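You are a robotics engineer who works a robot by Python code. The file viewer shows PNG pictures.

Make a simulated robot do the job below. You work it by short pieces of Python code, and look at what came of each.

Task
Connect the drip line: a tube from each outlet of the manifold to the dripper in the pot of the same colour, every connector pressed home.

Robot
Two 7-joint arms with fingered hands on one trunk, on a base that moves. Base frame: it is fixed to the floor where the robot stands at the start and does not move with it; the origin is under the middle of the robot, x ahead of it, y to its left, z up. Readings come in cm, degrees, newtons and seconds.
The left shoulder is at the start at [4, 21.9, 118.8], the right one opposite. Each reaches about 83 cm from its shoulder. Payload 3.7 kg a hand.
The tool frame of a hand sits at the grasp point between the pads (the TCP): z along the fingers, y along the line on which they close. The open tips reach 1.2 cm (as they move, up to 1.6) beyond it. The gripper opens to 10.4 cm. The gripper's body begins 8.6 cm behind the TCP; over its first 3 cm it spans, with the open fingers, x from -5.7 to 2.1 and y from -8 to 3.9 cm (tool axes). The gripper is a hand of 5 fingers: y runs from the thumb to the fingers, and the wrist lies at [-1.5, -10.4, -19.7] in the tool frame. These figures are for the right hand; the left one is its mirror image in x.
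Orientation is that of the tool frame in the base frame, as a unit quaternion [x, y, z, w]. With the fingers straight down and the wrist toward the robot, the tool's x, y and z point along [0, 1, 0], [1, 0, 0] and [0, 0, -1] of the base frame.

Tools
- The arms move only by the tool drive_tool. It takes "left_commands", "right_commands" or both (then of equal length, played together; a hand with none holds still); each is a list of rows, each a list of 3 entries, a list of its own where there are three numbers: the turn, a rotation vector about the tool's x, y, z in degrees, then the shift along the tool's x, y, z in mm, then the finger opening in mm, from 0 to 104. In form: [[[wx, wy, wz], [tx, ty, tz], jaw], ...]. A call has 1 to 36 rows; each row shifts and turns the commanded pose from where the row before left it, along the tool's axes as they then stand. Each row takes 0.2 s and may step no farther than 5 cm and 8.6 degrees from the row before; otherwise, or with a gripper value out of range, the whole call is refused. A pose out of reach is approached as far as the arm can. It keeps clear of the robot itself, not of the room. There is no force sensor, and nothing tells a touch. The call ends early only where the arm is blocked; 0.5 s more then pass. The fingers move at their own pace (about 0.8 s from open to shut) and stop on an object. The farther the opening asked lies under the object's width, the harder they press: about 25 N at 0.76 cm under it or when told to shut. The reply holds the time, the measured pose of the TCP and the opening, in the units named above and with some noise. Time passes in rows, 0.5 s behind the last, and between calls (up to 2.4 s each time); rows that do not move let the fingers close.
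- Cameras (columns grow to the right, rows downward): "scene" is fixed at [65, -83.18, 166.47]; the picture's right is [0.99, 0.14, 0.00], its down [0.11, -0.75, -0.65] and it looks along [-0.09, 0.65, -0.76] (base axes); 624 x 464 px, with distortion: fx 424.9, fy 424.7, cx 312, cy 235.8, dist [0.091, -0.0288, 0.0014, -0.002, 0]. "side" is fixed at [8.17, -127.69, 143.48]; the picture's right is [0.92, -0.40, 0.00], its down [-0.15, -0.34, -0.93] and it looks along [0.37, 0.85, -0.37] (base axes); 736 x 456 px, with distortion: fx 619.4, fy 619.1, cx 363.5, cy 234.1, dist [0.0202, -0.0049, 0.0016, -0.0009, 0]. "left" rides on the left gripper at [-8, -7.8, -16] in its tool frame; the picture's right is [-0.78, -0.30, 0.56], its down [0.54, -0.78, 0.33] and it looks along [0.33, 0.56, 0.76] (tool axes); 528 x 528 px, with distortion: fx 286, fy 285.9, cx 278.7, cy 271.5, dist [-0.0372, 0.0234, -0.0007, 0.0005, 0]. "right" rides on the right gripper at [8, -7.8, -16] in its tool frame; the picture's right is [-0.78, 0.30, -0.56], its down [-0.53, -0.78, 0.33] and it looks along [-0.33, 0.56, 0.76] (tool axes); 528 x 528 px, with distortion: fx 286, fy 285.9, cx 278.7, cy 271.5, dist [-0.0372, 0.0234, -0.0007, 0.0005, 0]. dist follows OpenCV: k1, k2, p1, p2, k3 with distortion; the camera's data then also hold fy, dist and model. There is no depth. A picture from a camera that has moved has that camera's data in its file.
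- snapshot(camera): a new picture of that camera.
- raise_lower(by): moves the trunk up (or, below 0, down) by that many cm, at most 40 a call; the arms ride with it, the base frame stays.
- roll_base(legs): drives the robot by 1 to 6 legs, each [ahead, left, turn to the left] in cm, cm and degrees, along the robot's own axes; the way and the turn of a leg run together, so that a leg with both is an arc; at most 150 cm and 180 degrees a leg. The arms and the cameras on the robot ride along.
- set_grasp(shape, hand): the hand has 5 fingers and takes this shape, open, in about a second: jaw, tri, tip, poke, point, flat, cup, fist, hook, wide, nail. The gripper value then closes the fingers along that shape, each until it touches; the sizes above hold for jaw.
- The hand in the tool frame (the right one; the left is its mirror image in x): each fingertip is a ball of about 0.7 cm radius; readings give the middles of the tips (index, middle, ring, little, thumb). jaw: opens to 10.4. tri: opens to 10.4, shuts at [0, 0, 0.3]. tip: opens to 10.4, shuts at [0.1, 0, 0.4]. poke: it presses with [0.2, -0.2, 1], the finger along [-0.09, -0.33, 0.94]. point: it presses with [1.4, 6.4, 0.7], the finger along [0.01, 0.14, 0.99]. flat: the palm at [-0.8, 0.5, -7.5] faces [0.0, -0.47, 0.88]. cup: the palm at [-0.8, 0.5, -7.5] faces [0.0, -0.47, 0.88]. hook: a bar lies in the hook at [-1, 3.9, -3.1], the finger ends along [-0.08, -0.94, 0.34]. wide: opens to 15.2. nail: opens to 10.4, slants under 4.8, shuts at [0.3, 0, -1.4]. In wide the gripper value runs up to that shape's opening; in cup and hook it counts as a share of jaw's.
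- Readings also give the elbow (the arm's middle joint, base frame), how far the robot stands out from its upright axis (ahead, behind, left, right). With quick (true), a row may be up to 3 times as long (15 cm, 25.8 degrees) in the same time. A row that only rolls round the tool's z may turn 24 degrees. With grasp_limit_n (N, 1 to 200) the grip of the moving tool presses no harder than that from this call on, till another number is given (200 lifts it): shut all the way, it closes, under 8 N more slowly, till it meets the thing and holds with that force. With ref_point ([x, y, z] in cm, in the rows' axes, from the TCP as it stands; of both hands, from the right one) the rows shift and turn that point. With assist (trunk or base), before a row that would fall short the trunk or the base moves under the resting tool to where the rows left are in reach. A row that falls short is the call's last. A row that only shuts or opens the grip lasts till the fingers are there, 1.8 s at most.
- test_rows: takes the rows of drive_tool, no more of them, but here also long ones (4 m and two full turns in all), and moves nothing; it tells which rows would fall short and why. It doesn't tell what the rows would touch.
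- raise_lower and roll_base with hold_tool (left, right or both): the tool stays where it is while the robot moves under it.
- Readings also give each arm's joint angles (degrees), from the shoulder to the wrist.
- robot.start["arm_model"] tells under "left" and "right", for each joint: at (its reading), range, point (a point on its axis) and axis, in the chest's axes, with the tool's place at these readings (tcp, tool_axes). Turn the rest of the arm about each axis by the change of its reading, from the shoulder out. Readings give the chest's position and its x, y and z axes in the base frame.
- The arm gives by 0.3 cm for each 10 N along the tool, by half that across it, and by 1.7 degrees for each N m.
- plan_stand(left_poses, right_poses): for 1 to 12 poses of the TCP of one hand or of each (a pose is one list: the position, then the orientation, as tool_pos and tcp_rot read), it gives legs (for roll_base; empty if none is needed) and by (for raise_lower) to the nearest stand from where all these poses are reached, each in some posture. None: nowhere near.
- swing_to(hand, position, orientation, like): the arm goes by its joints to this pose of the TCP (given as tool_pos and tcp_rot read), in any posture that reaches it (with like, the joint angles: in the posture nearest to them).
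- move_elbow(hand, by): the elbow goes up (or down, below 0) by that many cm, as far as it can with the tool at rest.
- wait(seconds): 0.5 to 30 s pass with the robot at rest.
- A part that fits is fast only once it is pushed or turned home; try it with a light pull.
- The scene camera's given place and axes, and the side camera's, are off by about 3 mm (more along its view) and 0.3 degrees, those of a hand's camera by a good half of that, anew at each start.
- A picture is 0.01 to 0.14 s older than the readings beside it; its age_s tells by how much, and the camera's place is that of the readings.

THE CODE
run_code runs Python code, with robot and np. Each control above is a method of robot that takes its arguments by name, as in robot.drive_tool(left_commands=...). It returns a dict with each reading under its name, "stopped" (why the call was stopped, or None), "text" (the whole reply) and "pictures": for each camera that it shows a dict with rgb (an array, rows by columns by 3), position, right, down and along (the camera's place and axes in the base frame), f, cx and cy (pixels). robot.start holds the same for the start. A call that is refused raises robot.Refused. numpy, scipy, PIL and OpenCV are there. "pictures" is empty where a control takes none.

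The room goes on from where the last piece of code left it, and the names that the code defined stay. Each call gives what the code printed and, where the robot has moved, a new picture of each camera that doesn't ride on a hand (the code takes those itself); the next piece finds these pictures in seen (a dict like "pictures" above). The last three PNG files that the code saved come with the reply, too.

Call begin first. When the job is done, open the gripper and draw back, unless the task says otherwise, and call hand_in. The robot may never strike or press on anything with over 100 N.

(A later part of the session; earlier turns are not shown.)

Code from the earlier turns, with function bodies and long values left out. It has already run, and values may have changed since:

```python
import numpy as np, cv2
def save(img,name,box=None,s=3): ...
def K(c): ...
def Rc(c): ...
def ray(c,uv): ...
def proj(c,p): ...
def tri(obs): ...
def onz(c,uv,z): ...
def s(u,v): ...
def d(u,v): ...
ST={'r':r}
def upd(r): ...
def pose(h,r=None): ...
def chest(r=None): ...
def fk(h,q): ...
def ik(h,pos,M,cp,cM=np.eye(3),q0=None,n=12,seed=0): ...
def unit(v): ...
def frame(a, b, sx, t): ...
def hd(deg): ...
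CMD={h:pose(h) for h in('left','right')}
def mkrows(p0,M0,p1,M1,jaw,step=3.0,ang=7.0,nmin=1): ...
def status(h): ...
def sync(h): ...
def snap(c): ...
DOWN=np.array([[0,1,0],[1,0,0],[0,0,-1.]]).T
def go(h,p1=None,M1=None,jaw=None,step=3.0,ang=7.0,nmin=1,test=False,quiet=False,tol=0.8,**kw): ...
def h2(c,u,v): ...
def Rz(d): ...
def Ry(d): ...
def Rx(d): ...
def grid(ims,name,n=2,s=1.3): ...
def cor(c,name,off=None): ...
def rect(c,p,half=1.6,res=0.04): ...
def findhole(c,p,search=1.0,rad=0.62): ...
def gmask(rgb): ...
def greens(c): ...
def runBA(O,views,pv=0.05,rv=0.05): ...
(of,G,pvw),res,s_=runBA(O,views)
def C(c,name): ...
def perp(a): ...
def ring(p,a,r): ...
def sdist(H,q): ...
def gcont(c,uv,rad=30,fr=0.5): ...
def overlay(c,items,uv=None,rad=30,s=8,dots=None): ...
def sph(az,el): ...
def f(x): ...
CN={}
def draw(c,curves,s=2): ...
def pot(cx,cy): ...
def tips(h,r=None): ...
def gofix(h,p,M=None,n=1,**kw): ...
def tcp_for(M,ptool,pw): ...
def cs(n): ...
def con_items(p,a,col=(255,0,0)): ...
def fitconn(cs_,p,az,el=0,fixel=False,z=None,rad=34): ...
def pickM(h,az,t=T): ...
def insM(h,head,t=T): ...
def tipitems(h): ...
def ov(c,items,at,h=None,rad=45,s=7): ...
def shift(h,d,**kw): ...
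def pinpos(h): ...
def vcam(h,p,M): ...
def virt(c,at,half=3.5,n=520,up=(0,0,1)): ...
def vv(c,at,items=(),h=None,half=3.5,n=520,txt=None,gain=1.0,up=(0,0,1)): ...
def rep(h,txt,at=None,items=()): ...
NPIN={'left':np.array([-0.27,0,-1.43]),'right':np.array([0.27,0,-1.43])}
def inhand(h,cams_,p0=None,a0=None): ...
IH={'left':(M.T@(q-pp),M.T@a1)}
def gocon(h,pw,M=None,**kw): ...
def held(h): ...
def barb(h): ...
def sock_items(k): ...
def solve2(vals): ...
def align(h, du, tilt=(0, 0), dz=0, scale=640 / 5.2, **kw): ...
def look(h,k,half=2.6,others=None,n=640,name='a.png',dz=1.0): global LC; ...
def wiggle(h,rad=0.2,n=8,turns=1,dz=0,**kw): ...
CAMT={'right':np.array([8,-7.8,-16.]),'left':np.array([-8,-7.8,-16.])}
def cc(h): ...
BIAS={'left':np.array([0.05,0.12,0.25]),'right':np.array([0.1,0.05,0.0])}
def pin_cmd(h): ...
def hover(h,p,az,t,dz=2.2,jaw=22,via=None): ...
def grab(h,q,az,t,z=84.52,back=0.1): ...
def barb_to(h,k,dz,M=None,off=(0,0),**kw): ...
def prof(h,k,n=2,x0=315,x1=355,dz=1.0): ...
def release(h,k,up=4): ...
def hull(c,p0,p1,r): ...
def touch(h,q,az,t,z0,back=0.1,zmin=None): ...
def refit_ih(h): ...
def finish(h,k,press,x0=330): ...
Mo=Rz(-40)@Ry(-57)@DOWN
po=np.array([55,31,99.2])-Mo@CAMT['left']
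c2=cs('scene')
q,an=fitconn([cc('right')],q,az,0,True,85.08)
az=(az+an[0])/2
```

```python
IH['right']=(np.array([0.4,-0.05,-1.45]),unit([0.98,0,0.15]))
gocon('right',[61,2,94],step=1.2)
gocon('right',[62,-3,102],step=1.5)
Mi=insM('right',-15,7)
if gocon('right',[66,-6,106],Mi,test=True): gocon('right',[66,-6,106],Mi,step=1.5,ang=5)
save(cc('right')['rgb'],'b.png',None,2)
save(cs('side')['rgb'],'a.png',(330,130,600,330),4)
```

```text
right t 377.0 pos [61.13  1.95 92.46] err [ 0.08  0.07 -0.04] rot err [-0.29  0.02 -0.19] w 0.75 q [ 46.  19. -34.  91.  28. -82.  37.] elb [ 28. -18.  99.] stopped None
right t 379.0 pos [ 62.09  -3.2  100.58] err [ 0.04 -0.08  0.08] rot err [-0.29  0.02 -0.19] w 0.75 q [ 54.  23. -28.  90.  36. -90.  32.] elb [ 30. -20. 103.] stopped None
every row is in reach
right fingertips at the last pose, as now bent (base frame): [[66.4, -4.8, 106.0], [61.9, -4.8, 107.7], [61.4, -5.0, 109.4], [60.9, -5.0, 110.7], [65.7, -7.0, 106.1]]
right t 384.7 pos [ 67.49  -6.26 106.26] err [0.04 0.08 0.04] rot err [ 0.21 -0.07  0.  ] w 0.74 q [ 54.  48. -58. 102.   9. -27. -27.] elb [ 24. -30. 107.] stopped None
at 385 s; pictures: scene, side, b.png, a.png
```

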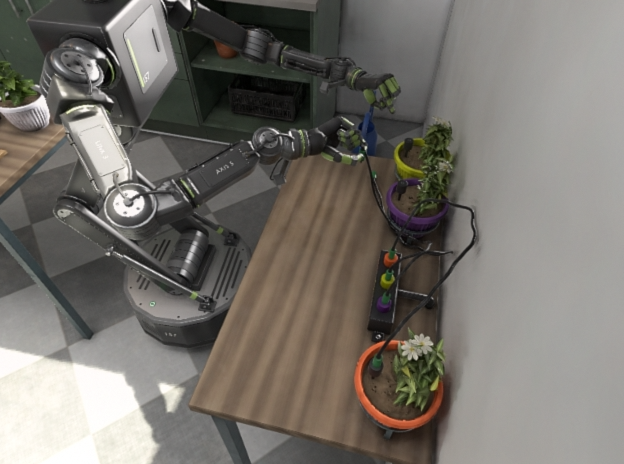

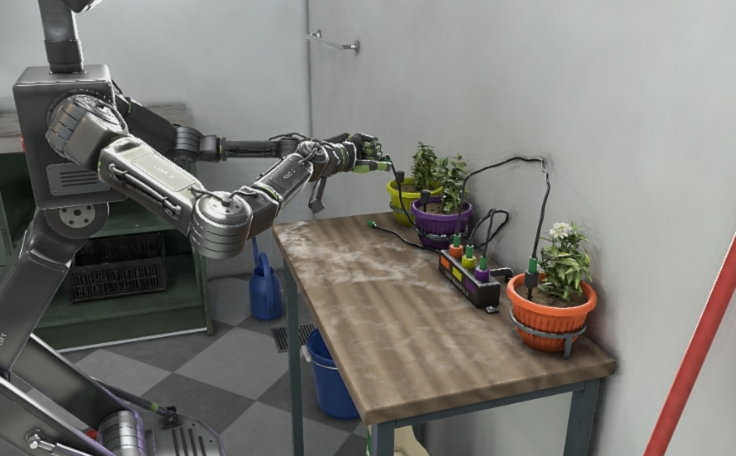

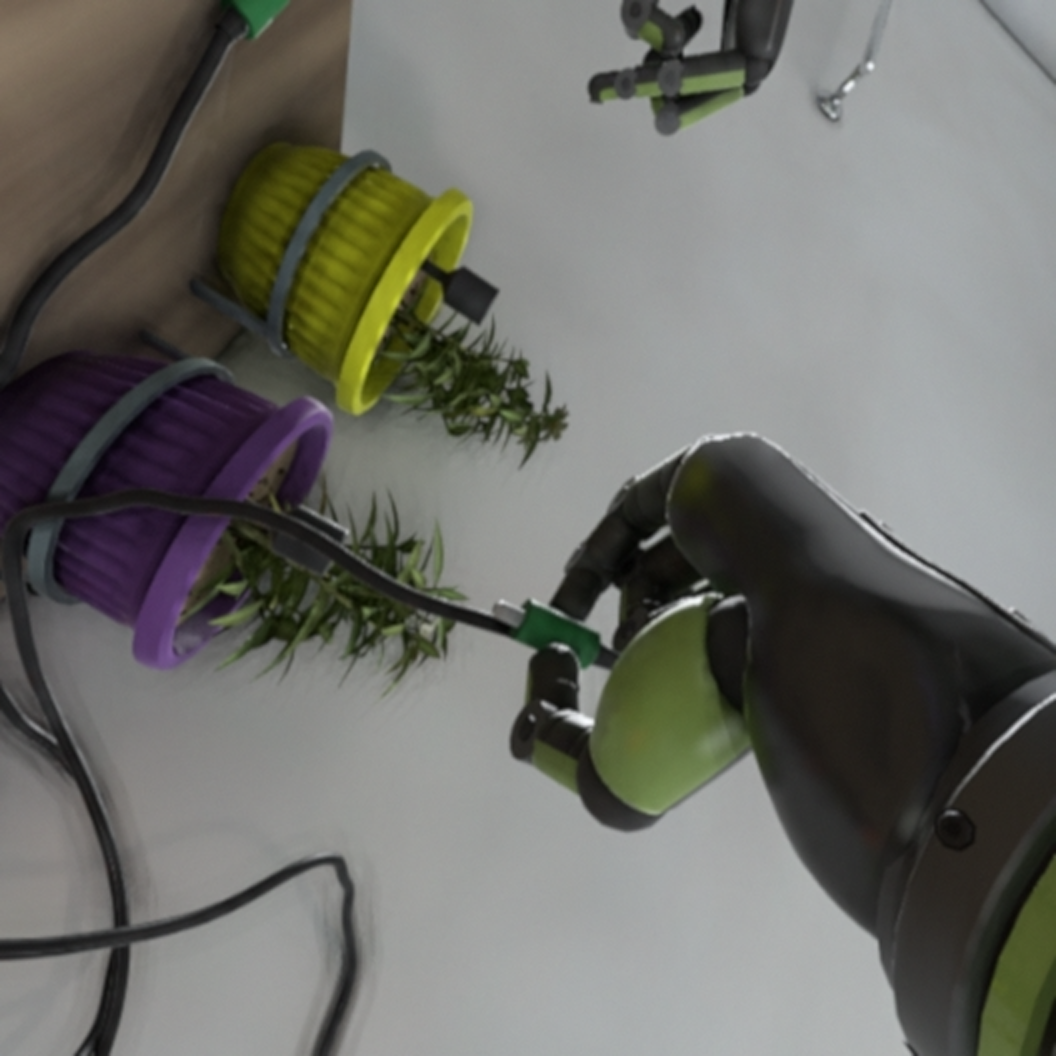

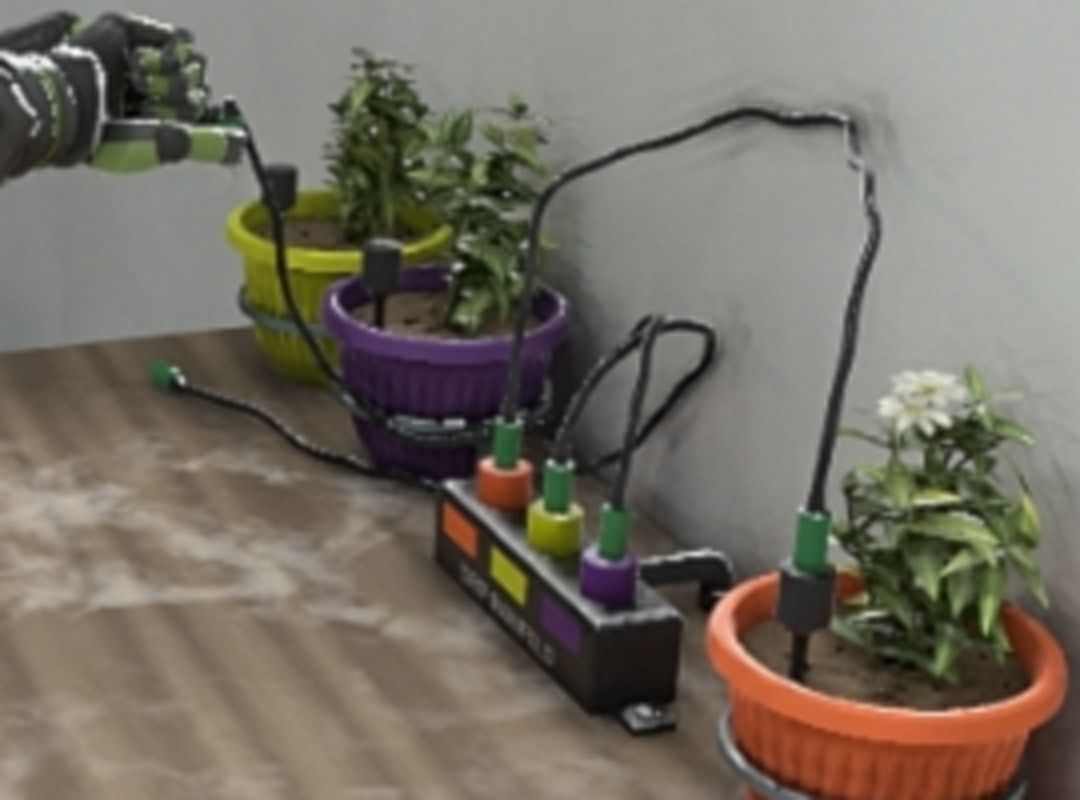

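```python
gocon('right',[68,-11,112],step=1.2)
gocon('right',[74,-12,112],step=1.2)
c3=cs('side');cl=cs('left');cr=cs('right')
at=np.array([75,-10,103.])
grid([vv(c,at,half=16) for c in (c3,cl,cr)],'a.png',3,1)
```

```text
right t 386.5 pos [ 69.27 -11.32 112.38] err [-0.18  0.02  0.16] rot err [ 0.21 -0.07  0.  ] w 0.74 q [ 69.  55. -66.  98.  27. -21. -34.] elb [ 24. -33. 113.] stopped None
right t 388.3 pos [ 75.41 -12.2  112.21] err [-0.04  0.14 -0.01] rot err [ 0.21 -0.07  0.  ] w 0.74 q [ 78.  48. -77.  81.  37. -12. -41.] elb [ 28. -30. 115.] stopped None
at 388 s; pictures: scene, side, a.png
```

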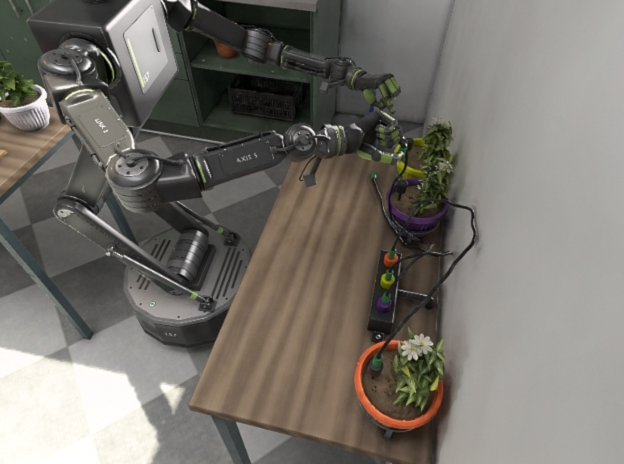

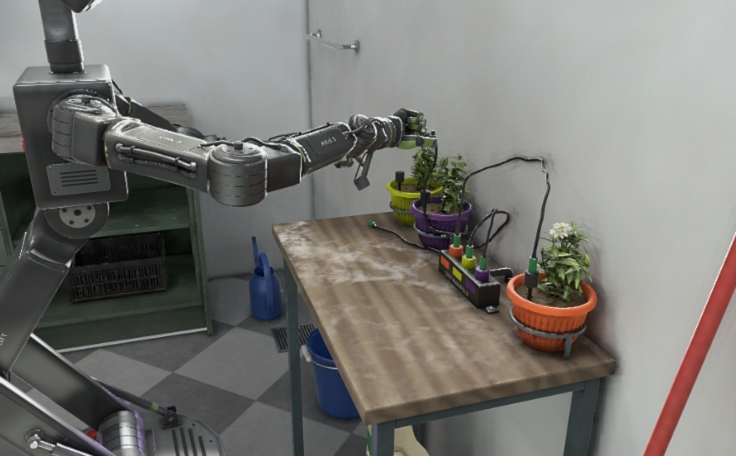

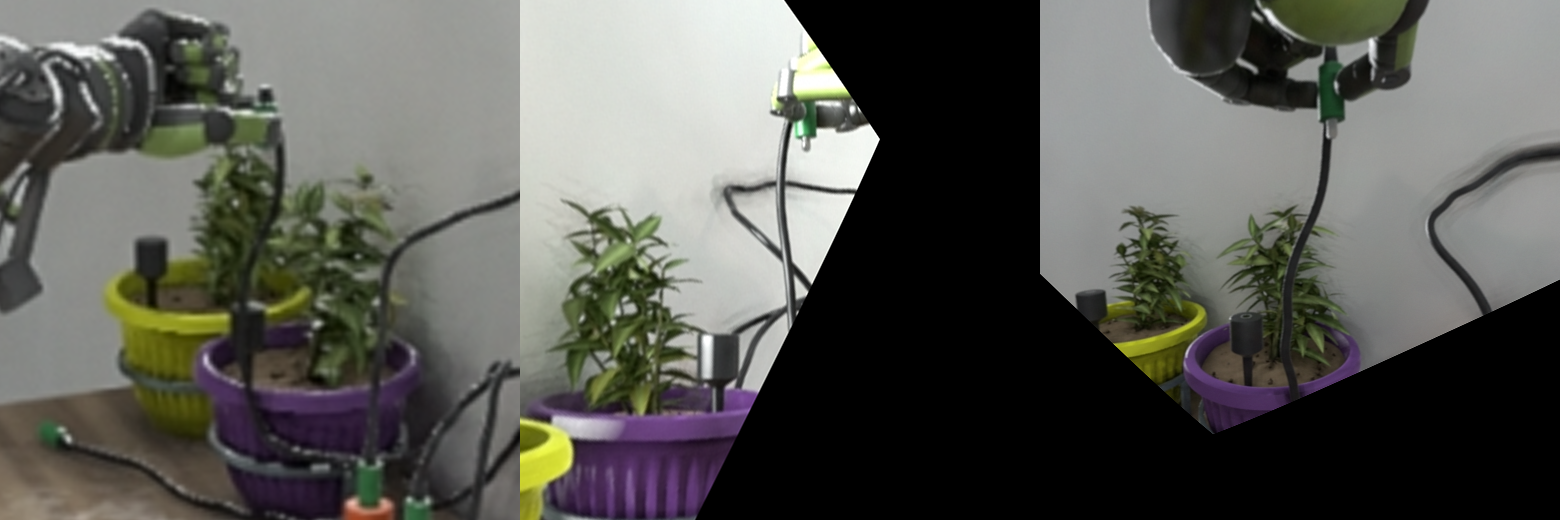

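```python
Mr=frame([0.2,1,0.15],hd(-12),1,7)
if gocon('right',[73,-8,130],Mr,test=True): gocon('right',[73,-8,130],Mr,step=1.2,ang=5)
c3=cs('side');cl=cs('scene');cr=cs('right')
at=np.array([76,-18,113.])
grid([vv(c,at,half=28,n=700) for c in (c3,cl)],'a.png',2,1); save(cr['rgb'],'b.png',None,1.5)
```

```text
every row is in reach
right fingertips at the last pose, as now bent (base frame): [[73.0, -8.1, 131.0], [68.3, -8.6, 129.6], [67.6, -10.2, 129.1], [66.9, -11.4, 128.8], [72.8, -7.8, 128.8]]
right t 393.2 pos [ 74.31  -8.29 130.02] err [-0.1   0.22  0.  ] rot err [-0.5   0.01  0.11] w 0.73 q [ 52. -12.  11.  81.  15.  -3. -24.] elb [ 31.  -3. 102.] stopped None
at 393 s; pictures: scene, side, a.png, b.png
```

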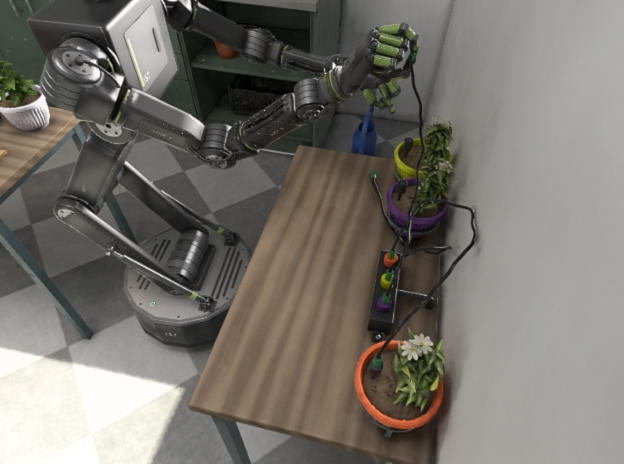

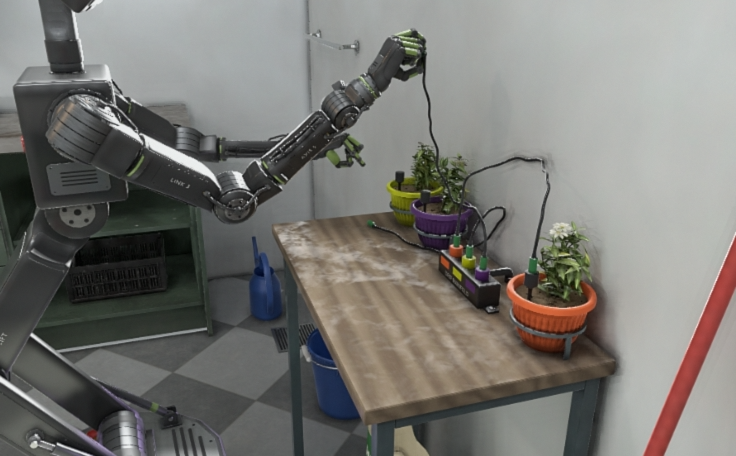

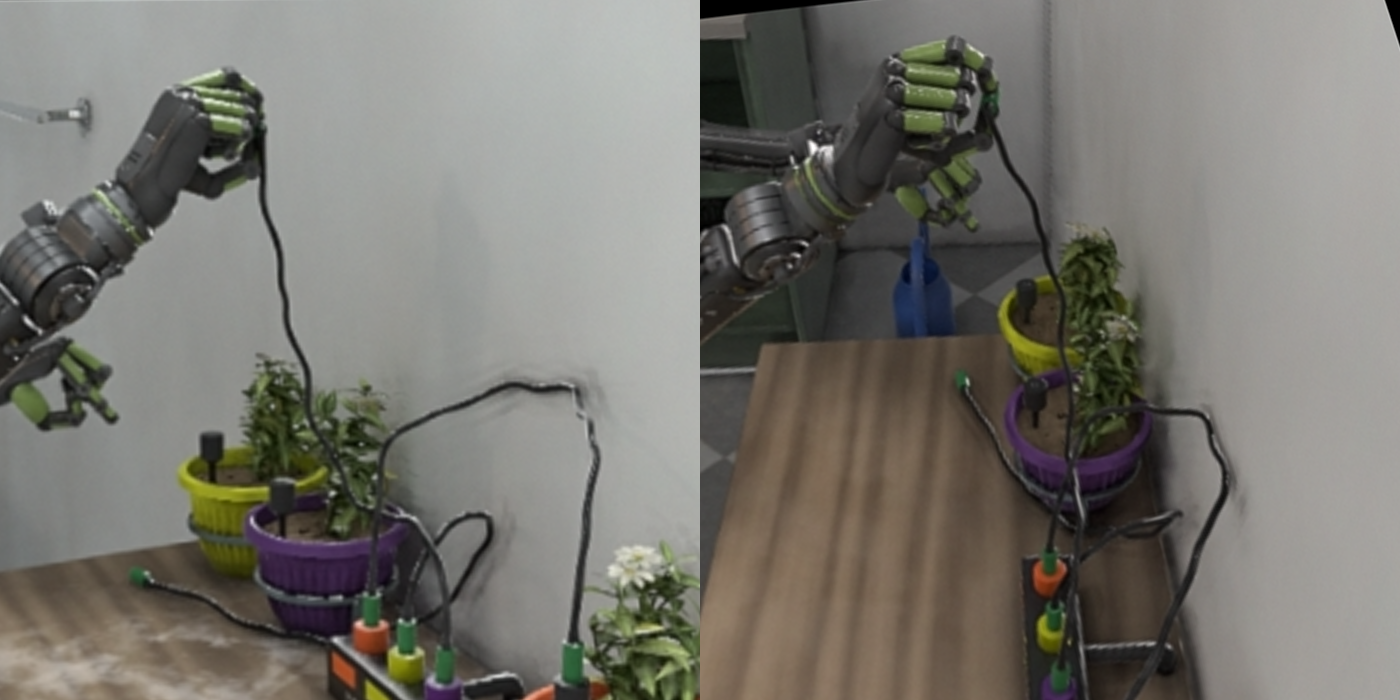

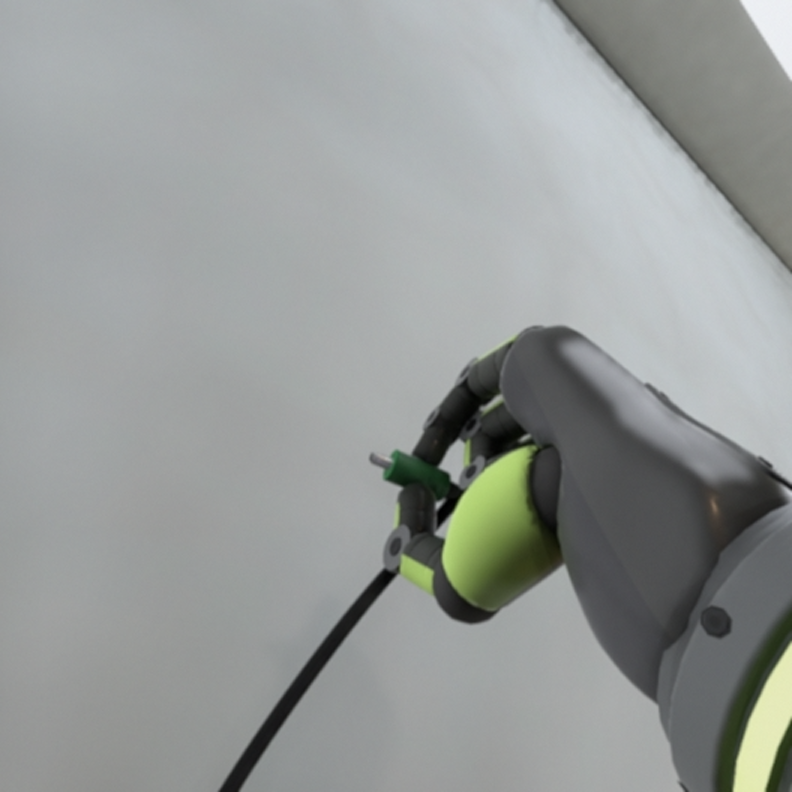

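```python
if gocon('right',[73,-4,122],Mi,test=True): gocon('right',[73,-4,122],Mi,step=1.2,ang=5)
gocon('right',[74,-3,110],step=1.2)
barb_to('right','d_pu',3,off=(-0.5,0.5),step=1.0)
c3=cs('side');cl=cs('left');cr=cs('right')
at=np.array([76,-8,101.])
grid([vv(c,at,half=12) for c in (c3,cl,cr)],'a.png',3,1)
```

```text
every row is in reach
right fingertips at the last pose, as now bent (base frame): [[73.3, -2.9, 122.0], [68.7, -2.9, 123.7], [68.2, -3.0, 125.4], [67.8, -3.0, 126.7], [72.5, -5.0, 122.2]]
right t 397.7 pos [ 74.39  -4.35 122.1 ] err [-0.06 -0.01 -0.12] rot err [-0.18  0.05 -0.04] w 0.6 q [ 85.  39. -69.  85.  41. -31. -45.] elb [ 31. -27. 118.] stopped None
right t 400.9 pos [ 75.3   -3.09 110.26] err [-0.15  0.25  0.04] rot err [-0.09  0.04  0.19] w 0.6 q [ 68.  36. -63.  83.  22. -24. -38.] elb [ 30. -25. 110.] stopped None
right t 402.9 pos [ 77.42  -5.3  103.93] err [-0.02  0.05  0.01] rot err [-0.09  0.04  0.19] w 0.6 q [ 62.  34. -62.  73.  18. -14. -39.] elb [ 30. -24. 107.] stopped None
at 403 s; pictures: scene, side, a.png
```

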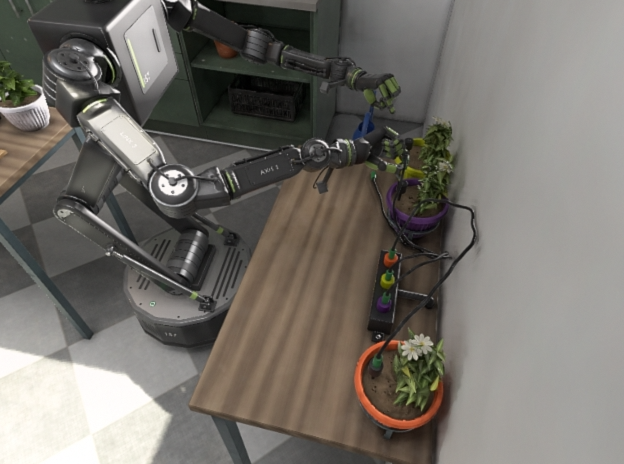

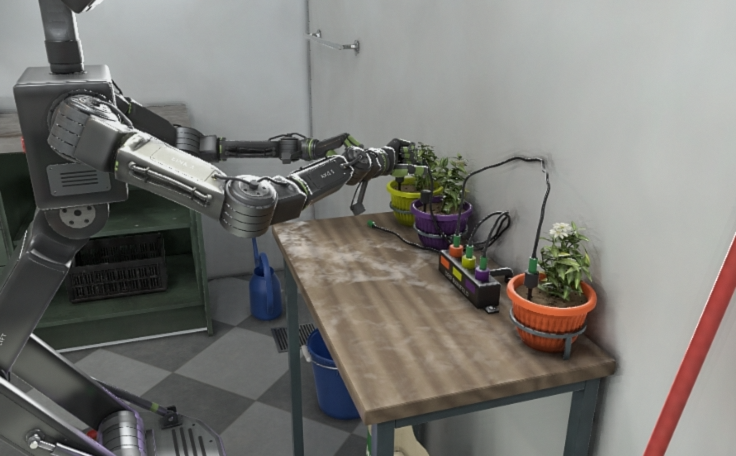

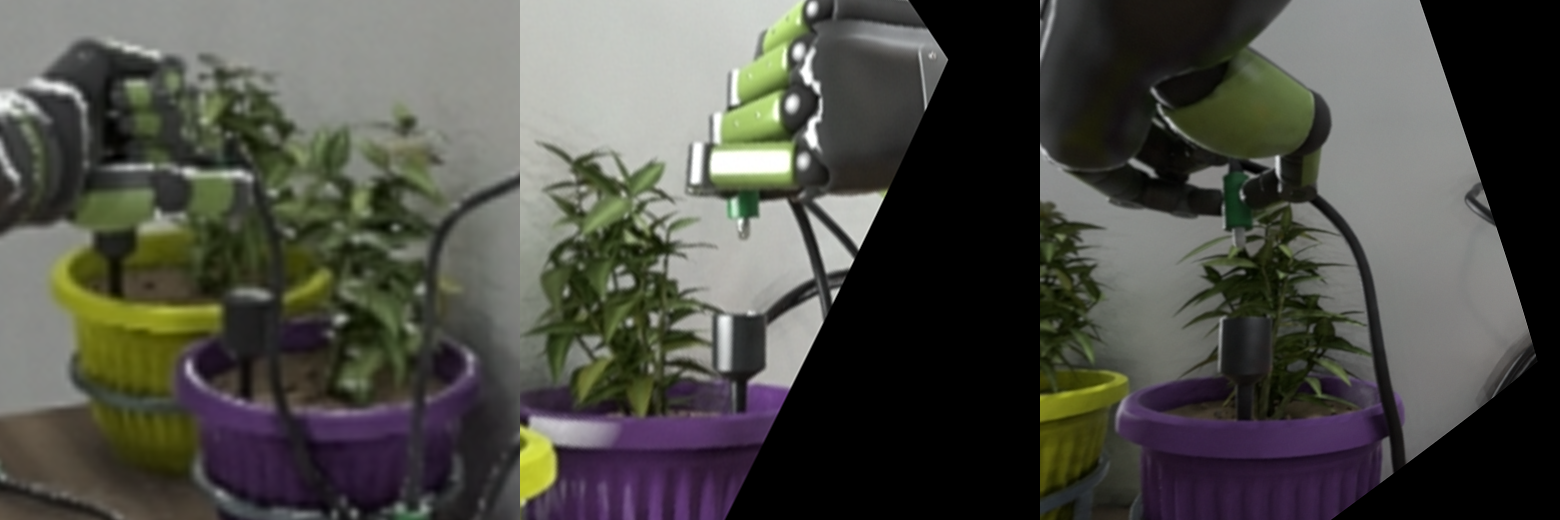

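```python
barb_to('right','d_pu',1.0,step=.7)
look('right','d_pu',dz=1.6)
```

```text
right t 404.2 pos [ 77.85  -5.61 102.03] err [-0.09  0.24  0.11] rot err [-0.09  0.04  0.19] w 0.6 q [ 61.  32. -62.  70.  16. -10. -39.] elb [ 30. -24. 106.] stopped None
at 404 s; pictures: scene, side, a.png
```

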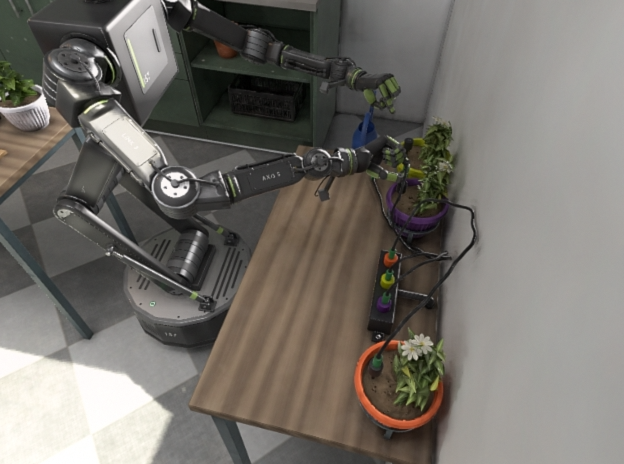

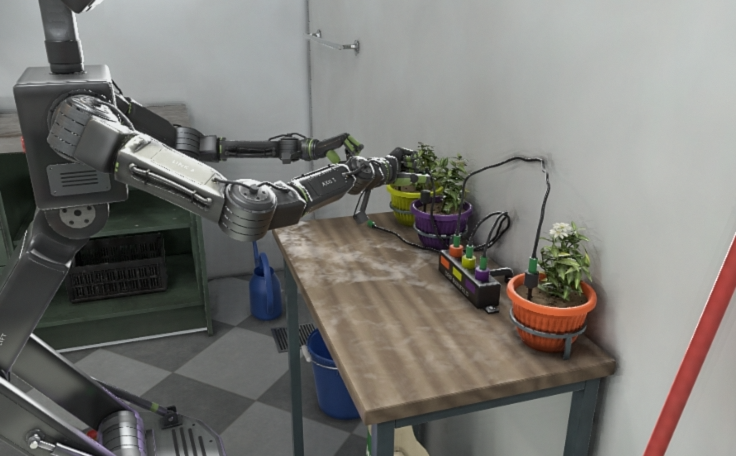

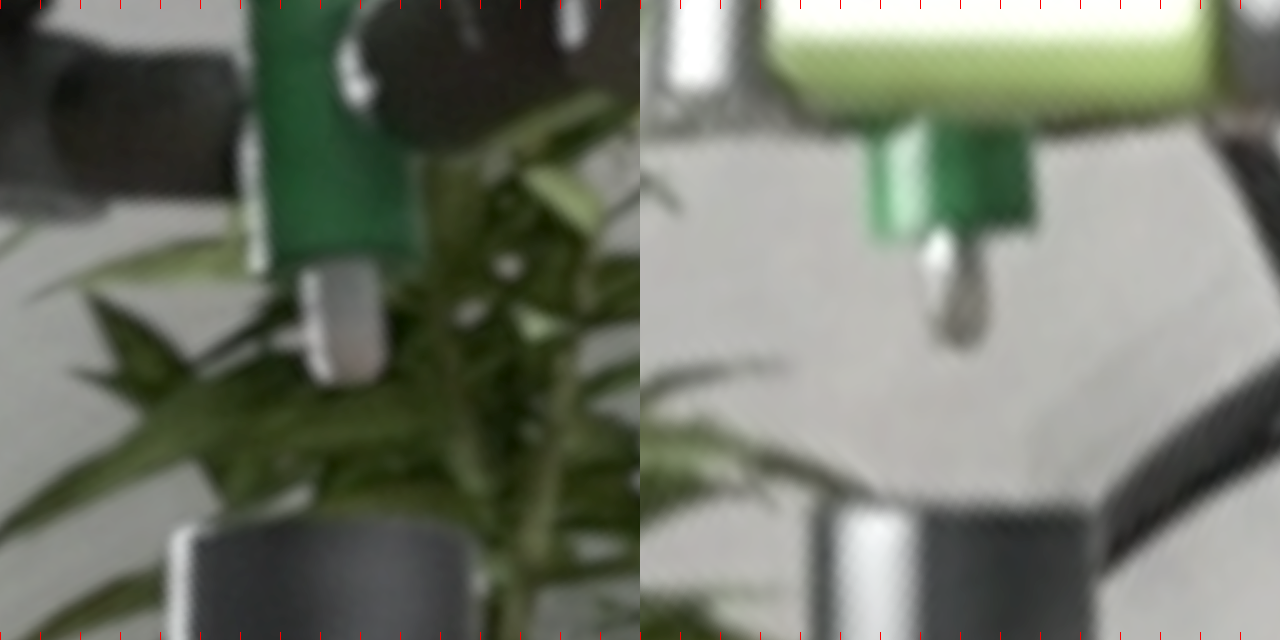

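```python
align('right',[24,2],[-2.8,-2.7],dz=-0.9)
look('right','d_pu',dz=1.3)
```

```text
offset [ 0.09 -0.18] lean [1.29 3.14]
right t 405.3 pos [ 77.75  -5.78 100.99] err [-0.05  0.03 -0.04] rot err [-0.24 -0.21  0.22] w 0.6 q [ 56.  31. -56.  69.  13.  -7. -39.] elb [ 29. -24. 104.] stopped None
at 406 s; pictures: scene, side, a.png
```

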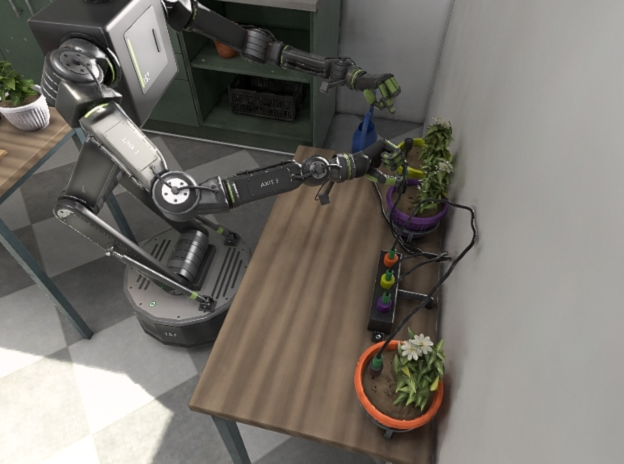

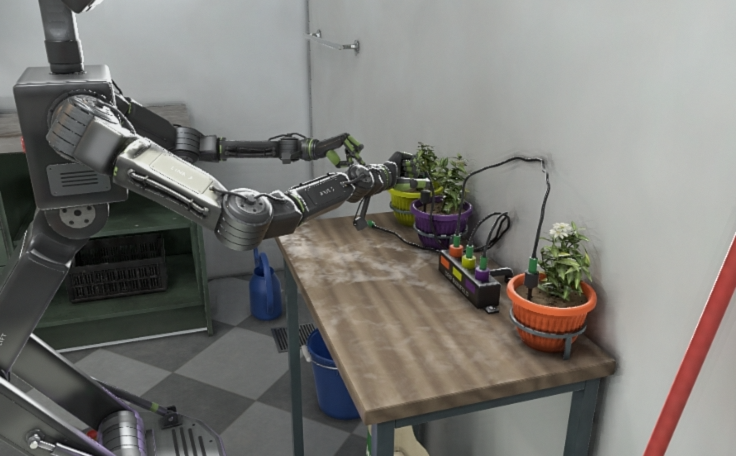

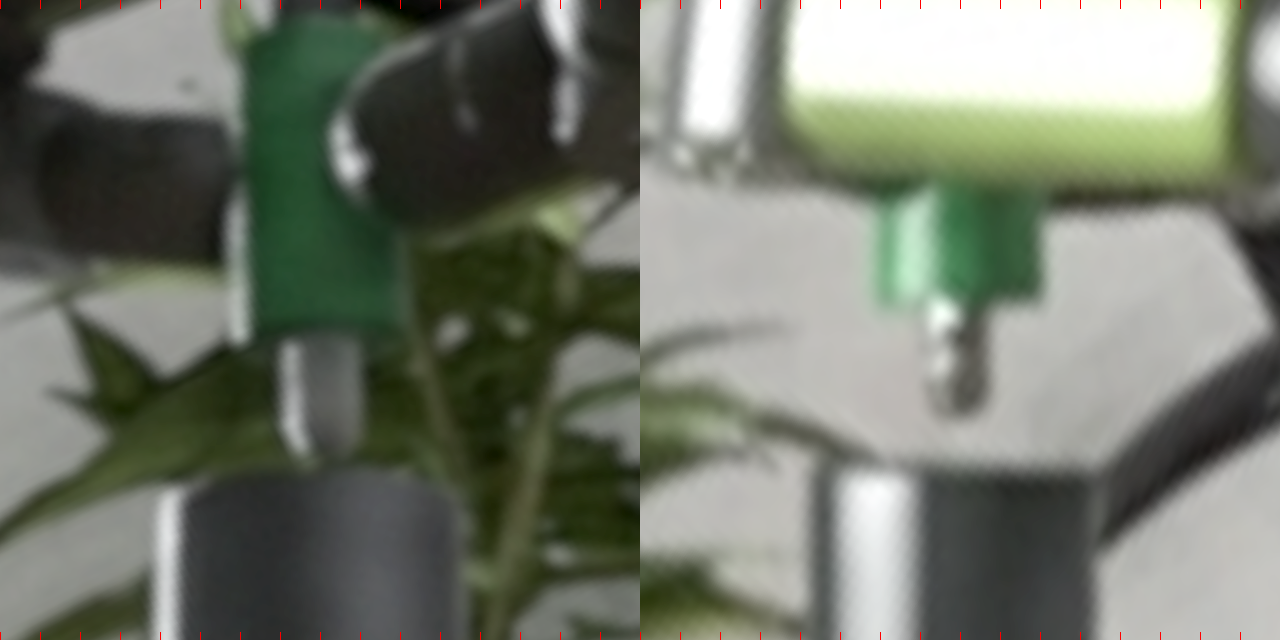

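```python
align('right',[12,0],[-1,0],dz=0)
z_start=CMD['right'][0][2]
shift('right',[0,0,-0.75],step=.2)
wiggle('right',0.15,dz=-0.55,turns=2)
look('right','d_pu',name='a.png')
wiggle('right',0.2,dz=-0.4,turns=2)
look('right','d_pu',name='b.png')
```

```text
offset [ 0.05 -0.09] lean [-0.54  0.91]
right t 408.7 pos [ 77.78  -5.64 101.  ] err [ 0.01  0.12 -0.01] rot err [-0.17 -0.14  0.27] w 0.6 q [ 57.  31. -56.  69.  14.  -8. -38.] elb [ 29. -23. 105.] stopped None
right t 410.0 pos [ 77.75  -5.55 100.49] err [-0.02  0.21  0.23] rot err [-0.08 -0.15  0.35] w 0.59 q [ 56.  30. -56.  68.  14.  -7. -38.] elb [ 29. -23. 104.] stopped None
right t 414.0 pos [ 77.64  -5.48 100.  ] err [-0.13  0.28  0.29] rot err [-0.08 -0.15  0.35] w 0.51 q [ 56.  30. -56.  67.  13.  -6. -38.] elb [ 29. -23. 104.] stopped None
right t 417.7 pos [77.81 -5.53 99.83] err [0.04 0.23 0.52] rot err [-0.1  -0.32  0.34] w 0.51 q [ 55.  30. -56.  66.  13.  -6. -38.] elb [ 29. -23. 104.] stopped None
at 418 s; pictures: scene, side, a.png, b.png
```

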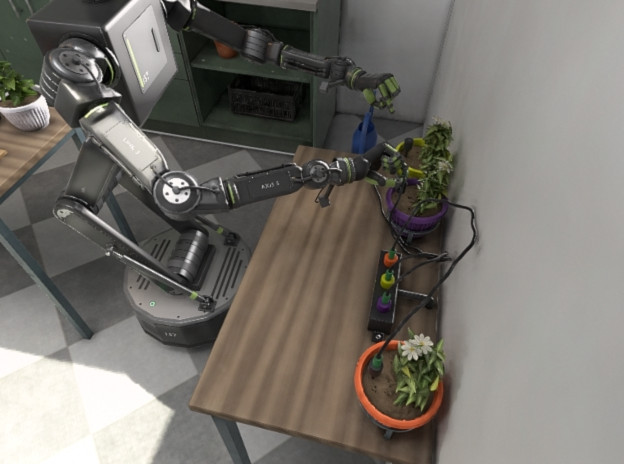

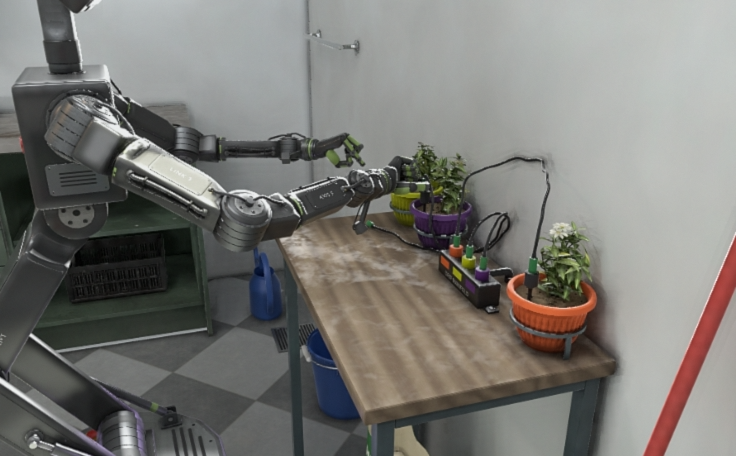

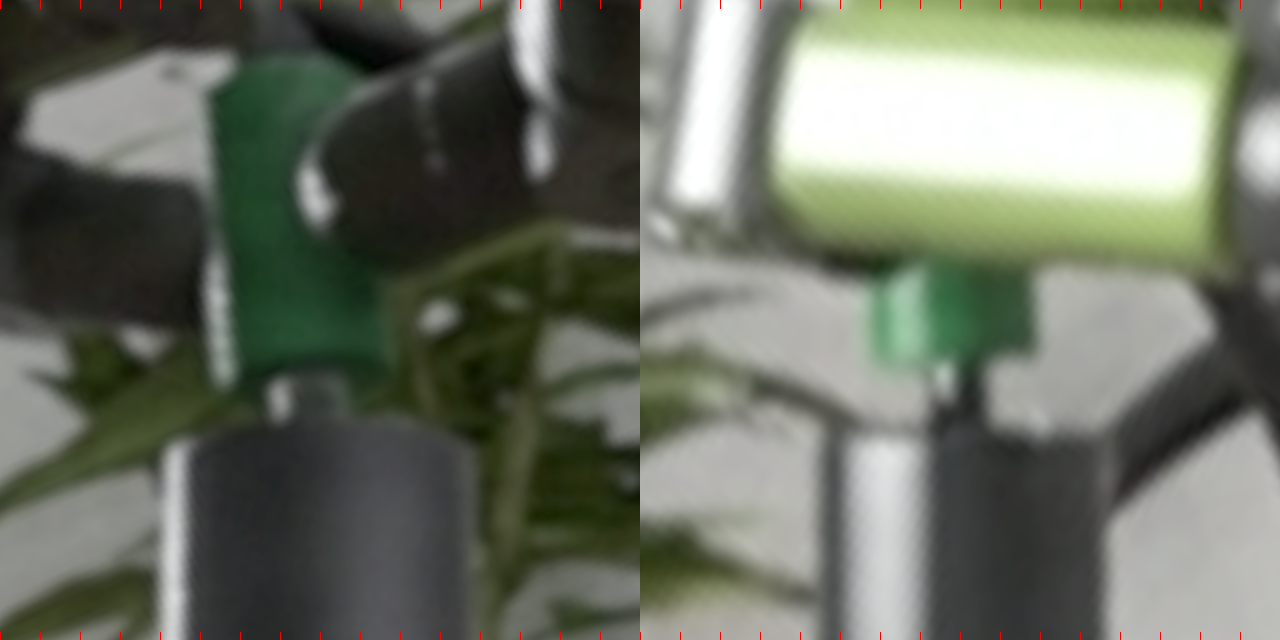

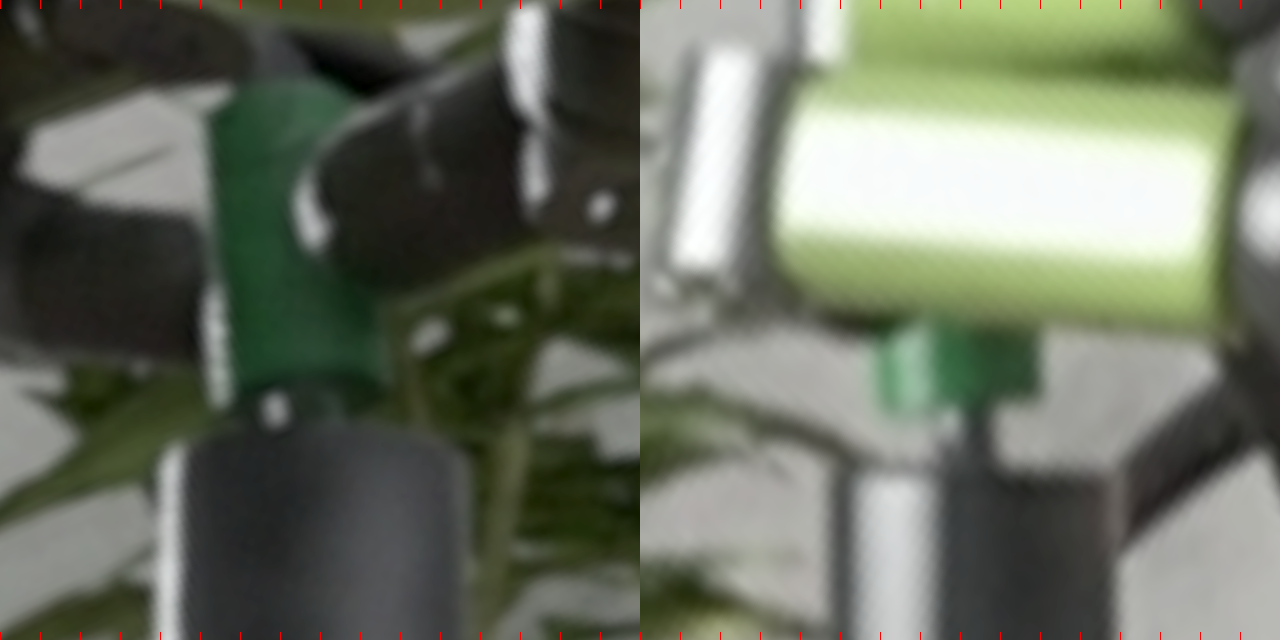

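```python
align('right',[-24,-22],[0,0],dz=0)
wiggle('right',0.18,dz=0,turns=2)
look('right','d_pu',name='a.png'); print(ST['r']['right_fingertips'])
```

```text
offset [0.08 0.21] lean [0. 0.]
right t 418.3 pos [ 77.82  -5.49 100.04] err [0.13 0.48 0.73] rot err [-0.09 -0.32  0.5 ] w 0.46 q [ 55.  30. -56.  67.  13.  -6. -38.] elb [ 29. -23. 104.] stopped None
Traceback (most recent call last):
  File "code77", line 2, in <module>
    align('right',[-24,-22],[0,0],dz=0)
    ~~~~~^^^^^^^^^^^^^^^^^^^^^^^^^^^^^^
  File "code32", line 10, in align
    return go(h,pw-M1@b,M1,step=.4,ang=1.5,**kw)
  File "code7", line 17, in go
    if np.linalg.norm(pose(h)[0]-p1)>tol: raise RuntimeError('off target '+r['text'])
                                          ^^^^^^^^^^^^^^^^^^^^^^^^^^^^^^^^^^^^^^^^^^^
RuntimeError: off target clock: 418.3
left_tool_pos: [73.5, 26.06, 97.15]
left_tcp_rot: [0.796, 0.371, 0.201, 0.433]
left_width: 0.02
left_shape: poke
left_fingertips: [[-0.22, 0.14, 0.25], [0.85, -0.4, -4.63], [2.47, -0.77, -5.53], [3.62, -0.88, -6.14], [-0.58, -0.28, -4.07]]
left_joint angles: [49.4, 27.9, -45.0, 59.1, -27.6, 22.6, 76.9]
left_elbow: [29.19, 49.26, 101.34]
right_tool_pos: [77.82, -5.49, 100.04]
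right_tcp_rot: [0.118, 0.739, -0.057, 0.66]
right_width: 0.46
right_shape: nail
right_fingertips: [[0.38, 0.84, -1.29], [-0.81, -0.16, -5.92], [-2.53, -0.56, -6.56], [-3.71, -0.58, -7.16], [-0.1, -1.13, -1.58]]
right_joint angles: [55.3, 29.8, -55.6, 67.1, 12.9, -5.7, -38.4]
right_elbow: [29.12, -22.71, 103.7]
right joints allow a turn about the tool's z of: [140.0, -180.0]
trunk travel left (down, up): [-42.7, 4.4]
robot x, y, heading: [1.84, 13.64, -0.8]
stands out: [76.4, 32.5, 43.1, 44.0]
chest position: [2.04, 14.08, 118.94]
chest axes: [[0.9999, -0.0167, -0.002], [0.0167, 0.9999, -0.0006], [0.002, 0.0006, 1.0]]
at 418 s; pictures: scene, side
```

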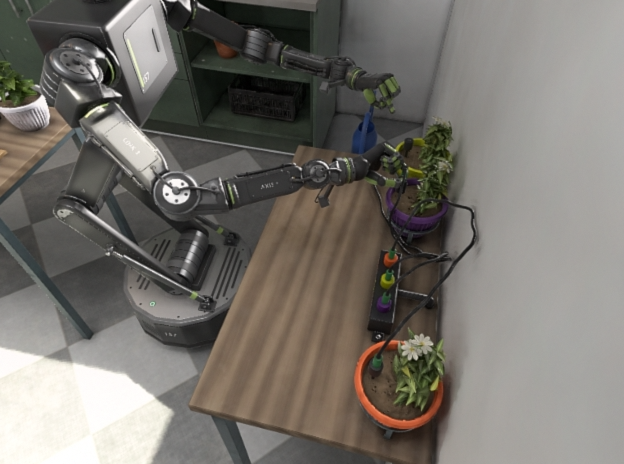

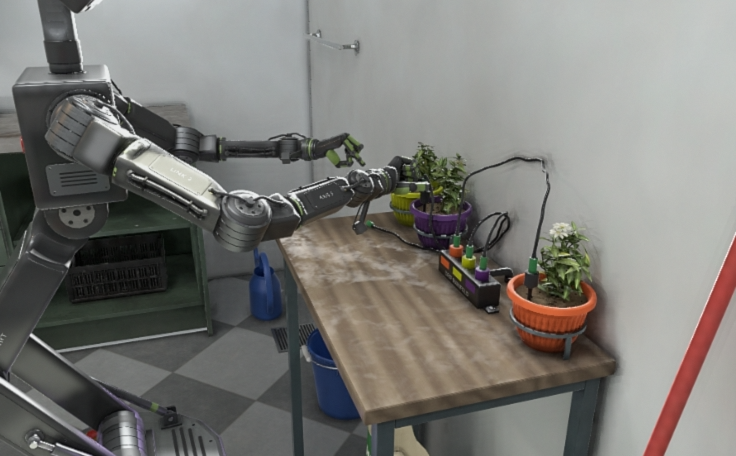

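```python
look('right','d_pu',name='a.png',half=3.5,dz=1.5)
save(cs('scene')['rgb'],'b.png',(360,135,440,205),10)
```

```text
at 418 s; pictures: a.png, b.png
```

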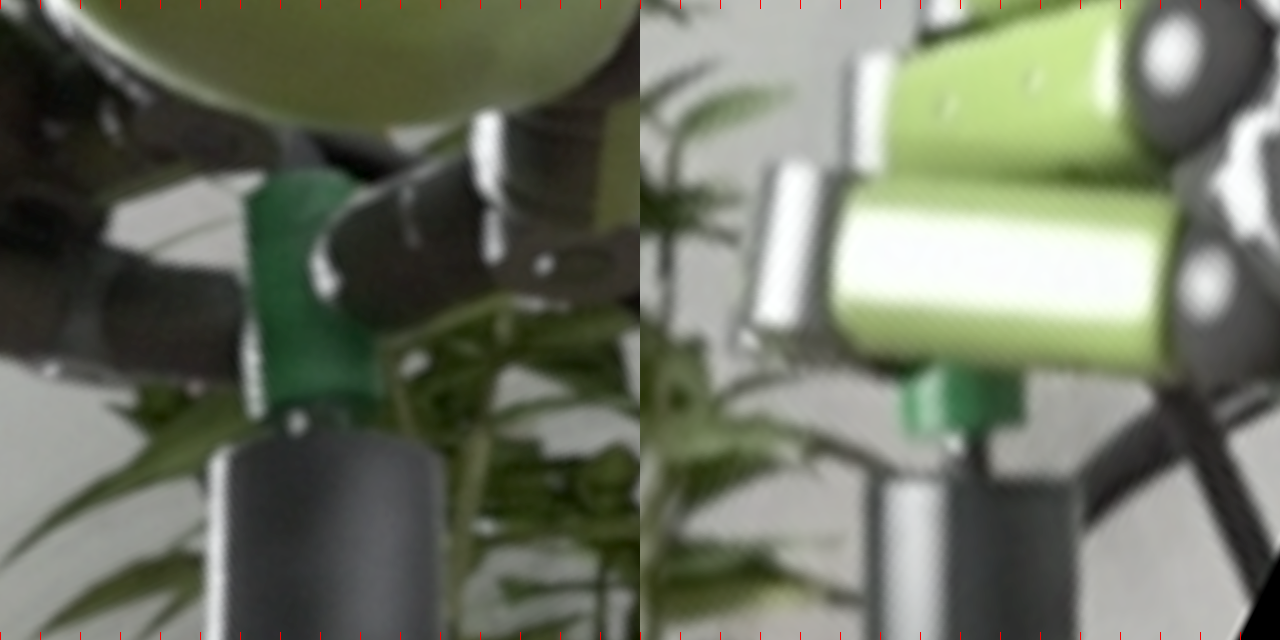

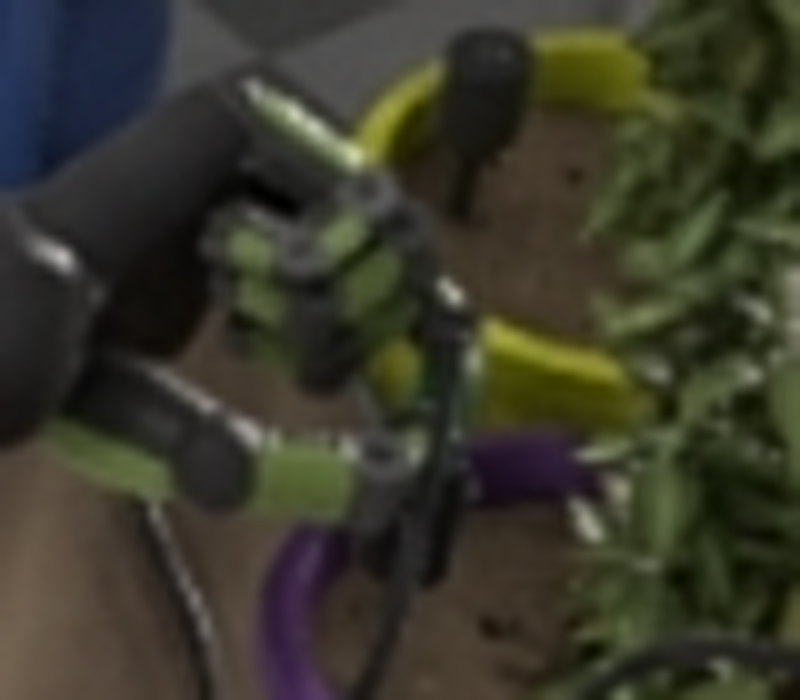

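```python
wiggle('right',0.2,dz=0,turns=2)
look('right','d_pu',name='a.png'); print(ST['r']['right_fingertips'])
```

```text
right t 422.0 pos [77.61 -5.62 99.86] err [-0.08  0.35  0.55] rot err [-0.1  -0.32  0.34] w 0.45 q [ 55.  30. -56.  67.  13.  -6. -38.] elb [ 29. -23. 104.] stopped None
[[0.38, 0.84, -1.29], [-0.81, -0.16, -5.92], [-2.53, -0.56, -6.56], [-3.71, -0.58, -7.16], [-0.1, -1.13, -1.58]]
at 422 s; pictures: scene, side, a.png
```

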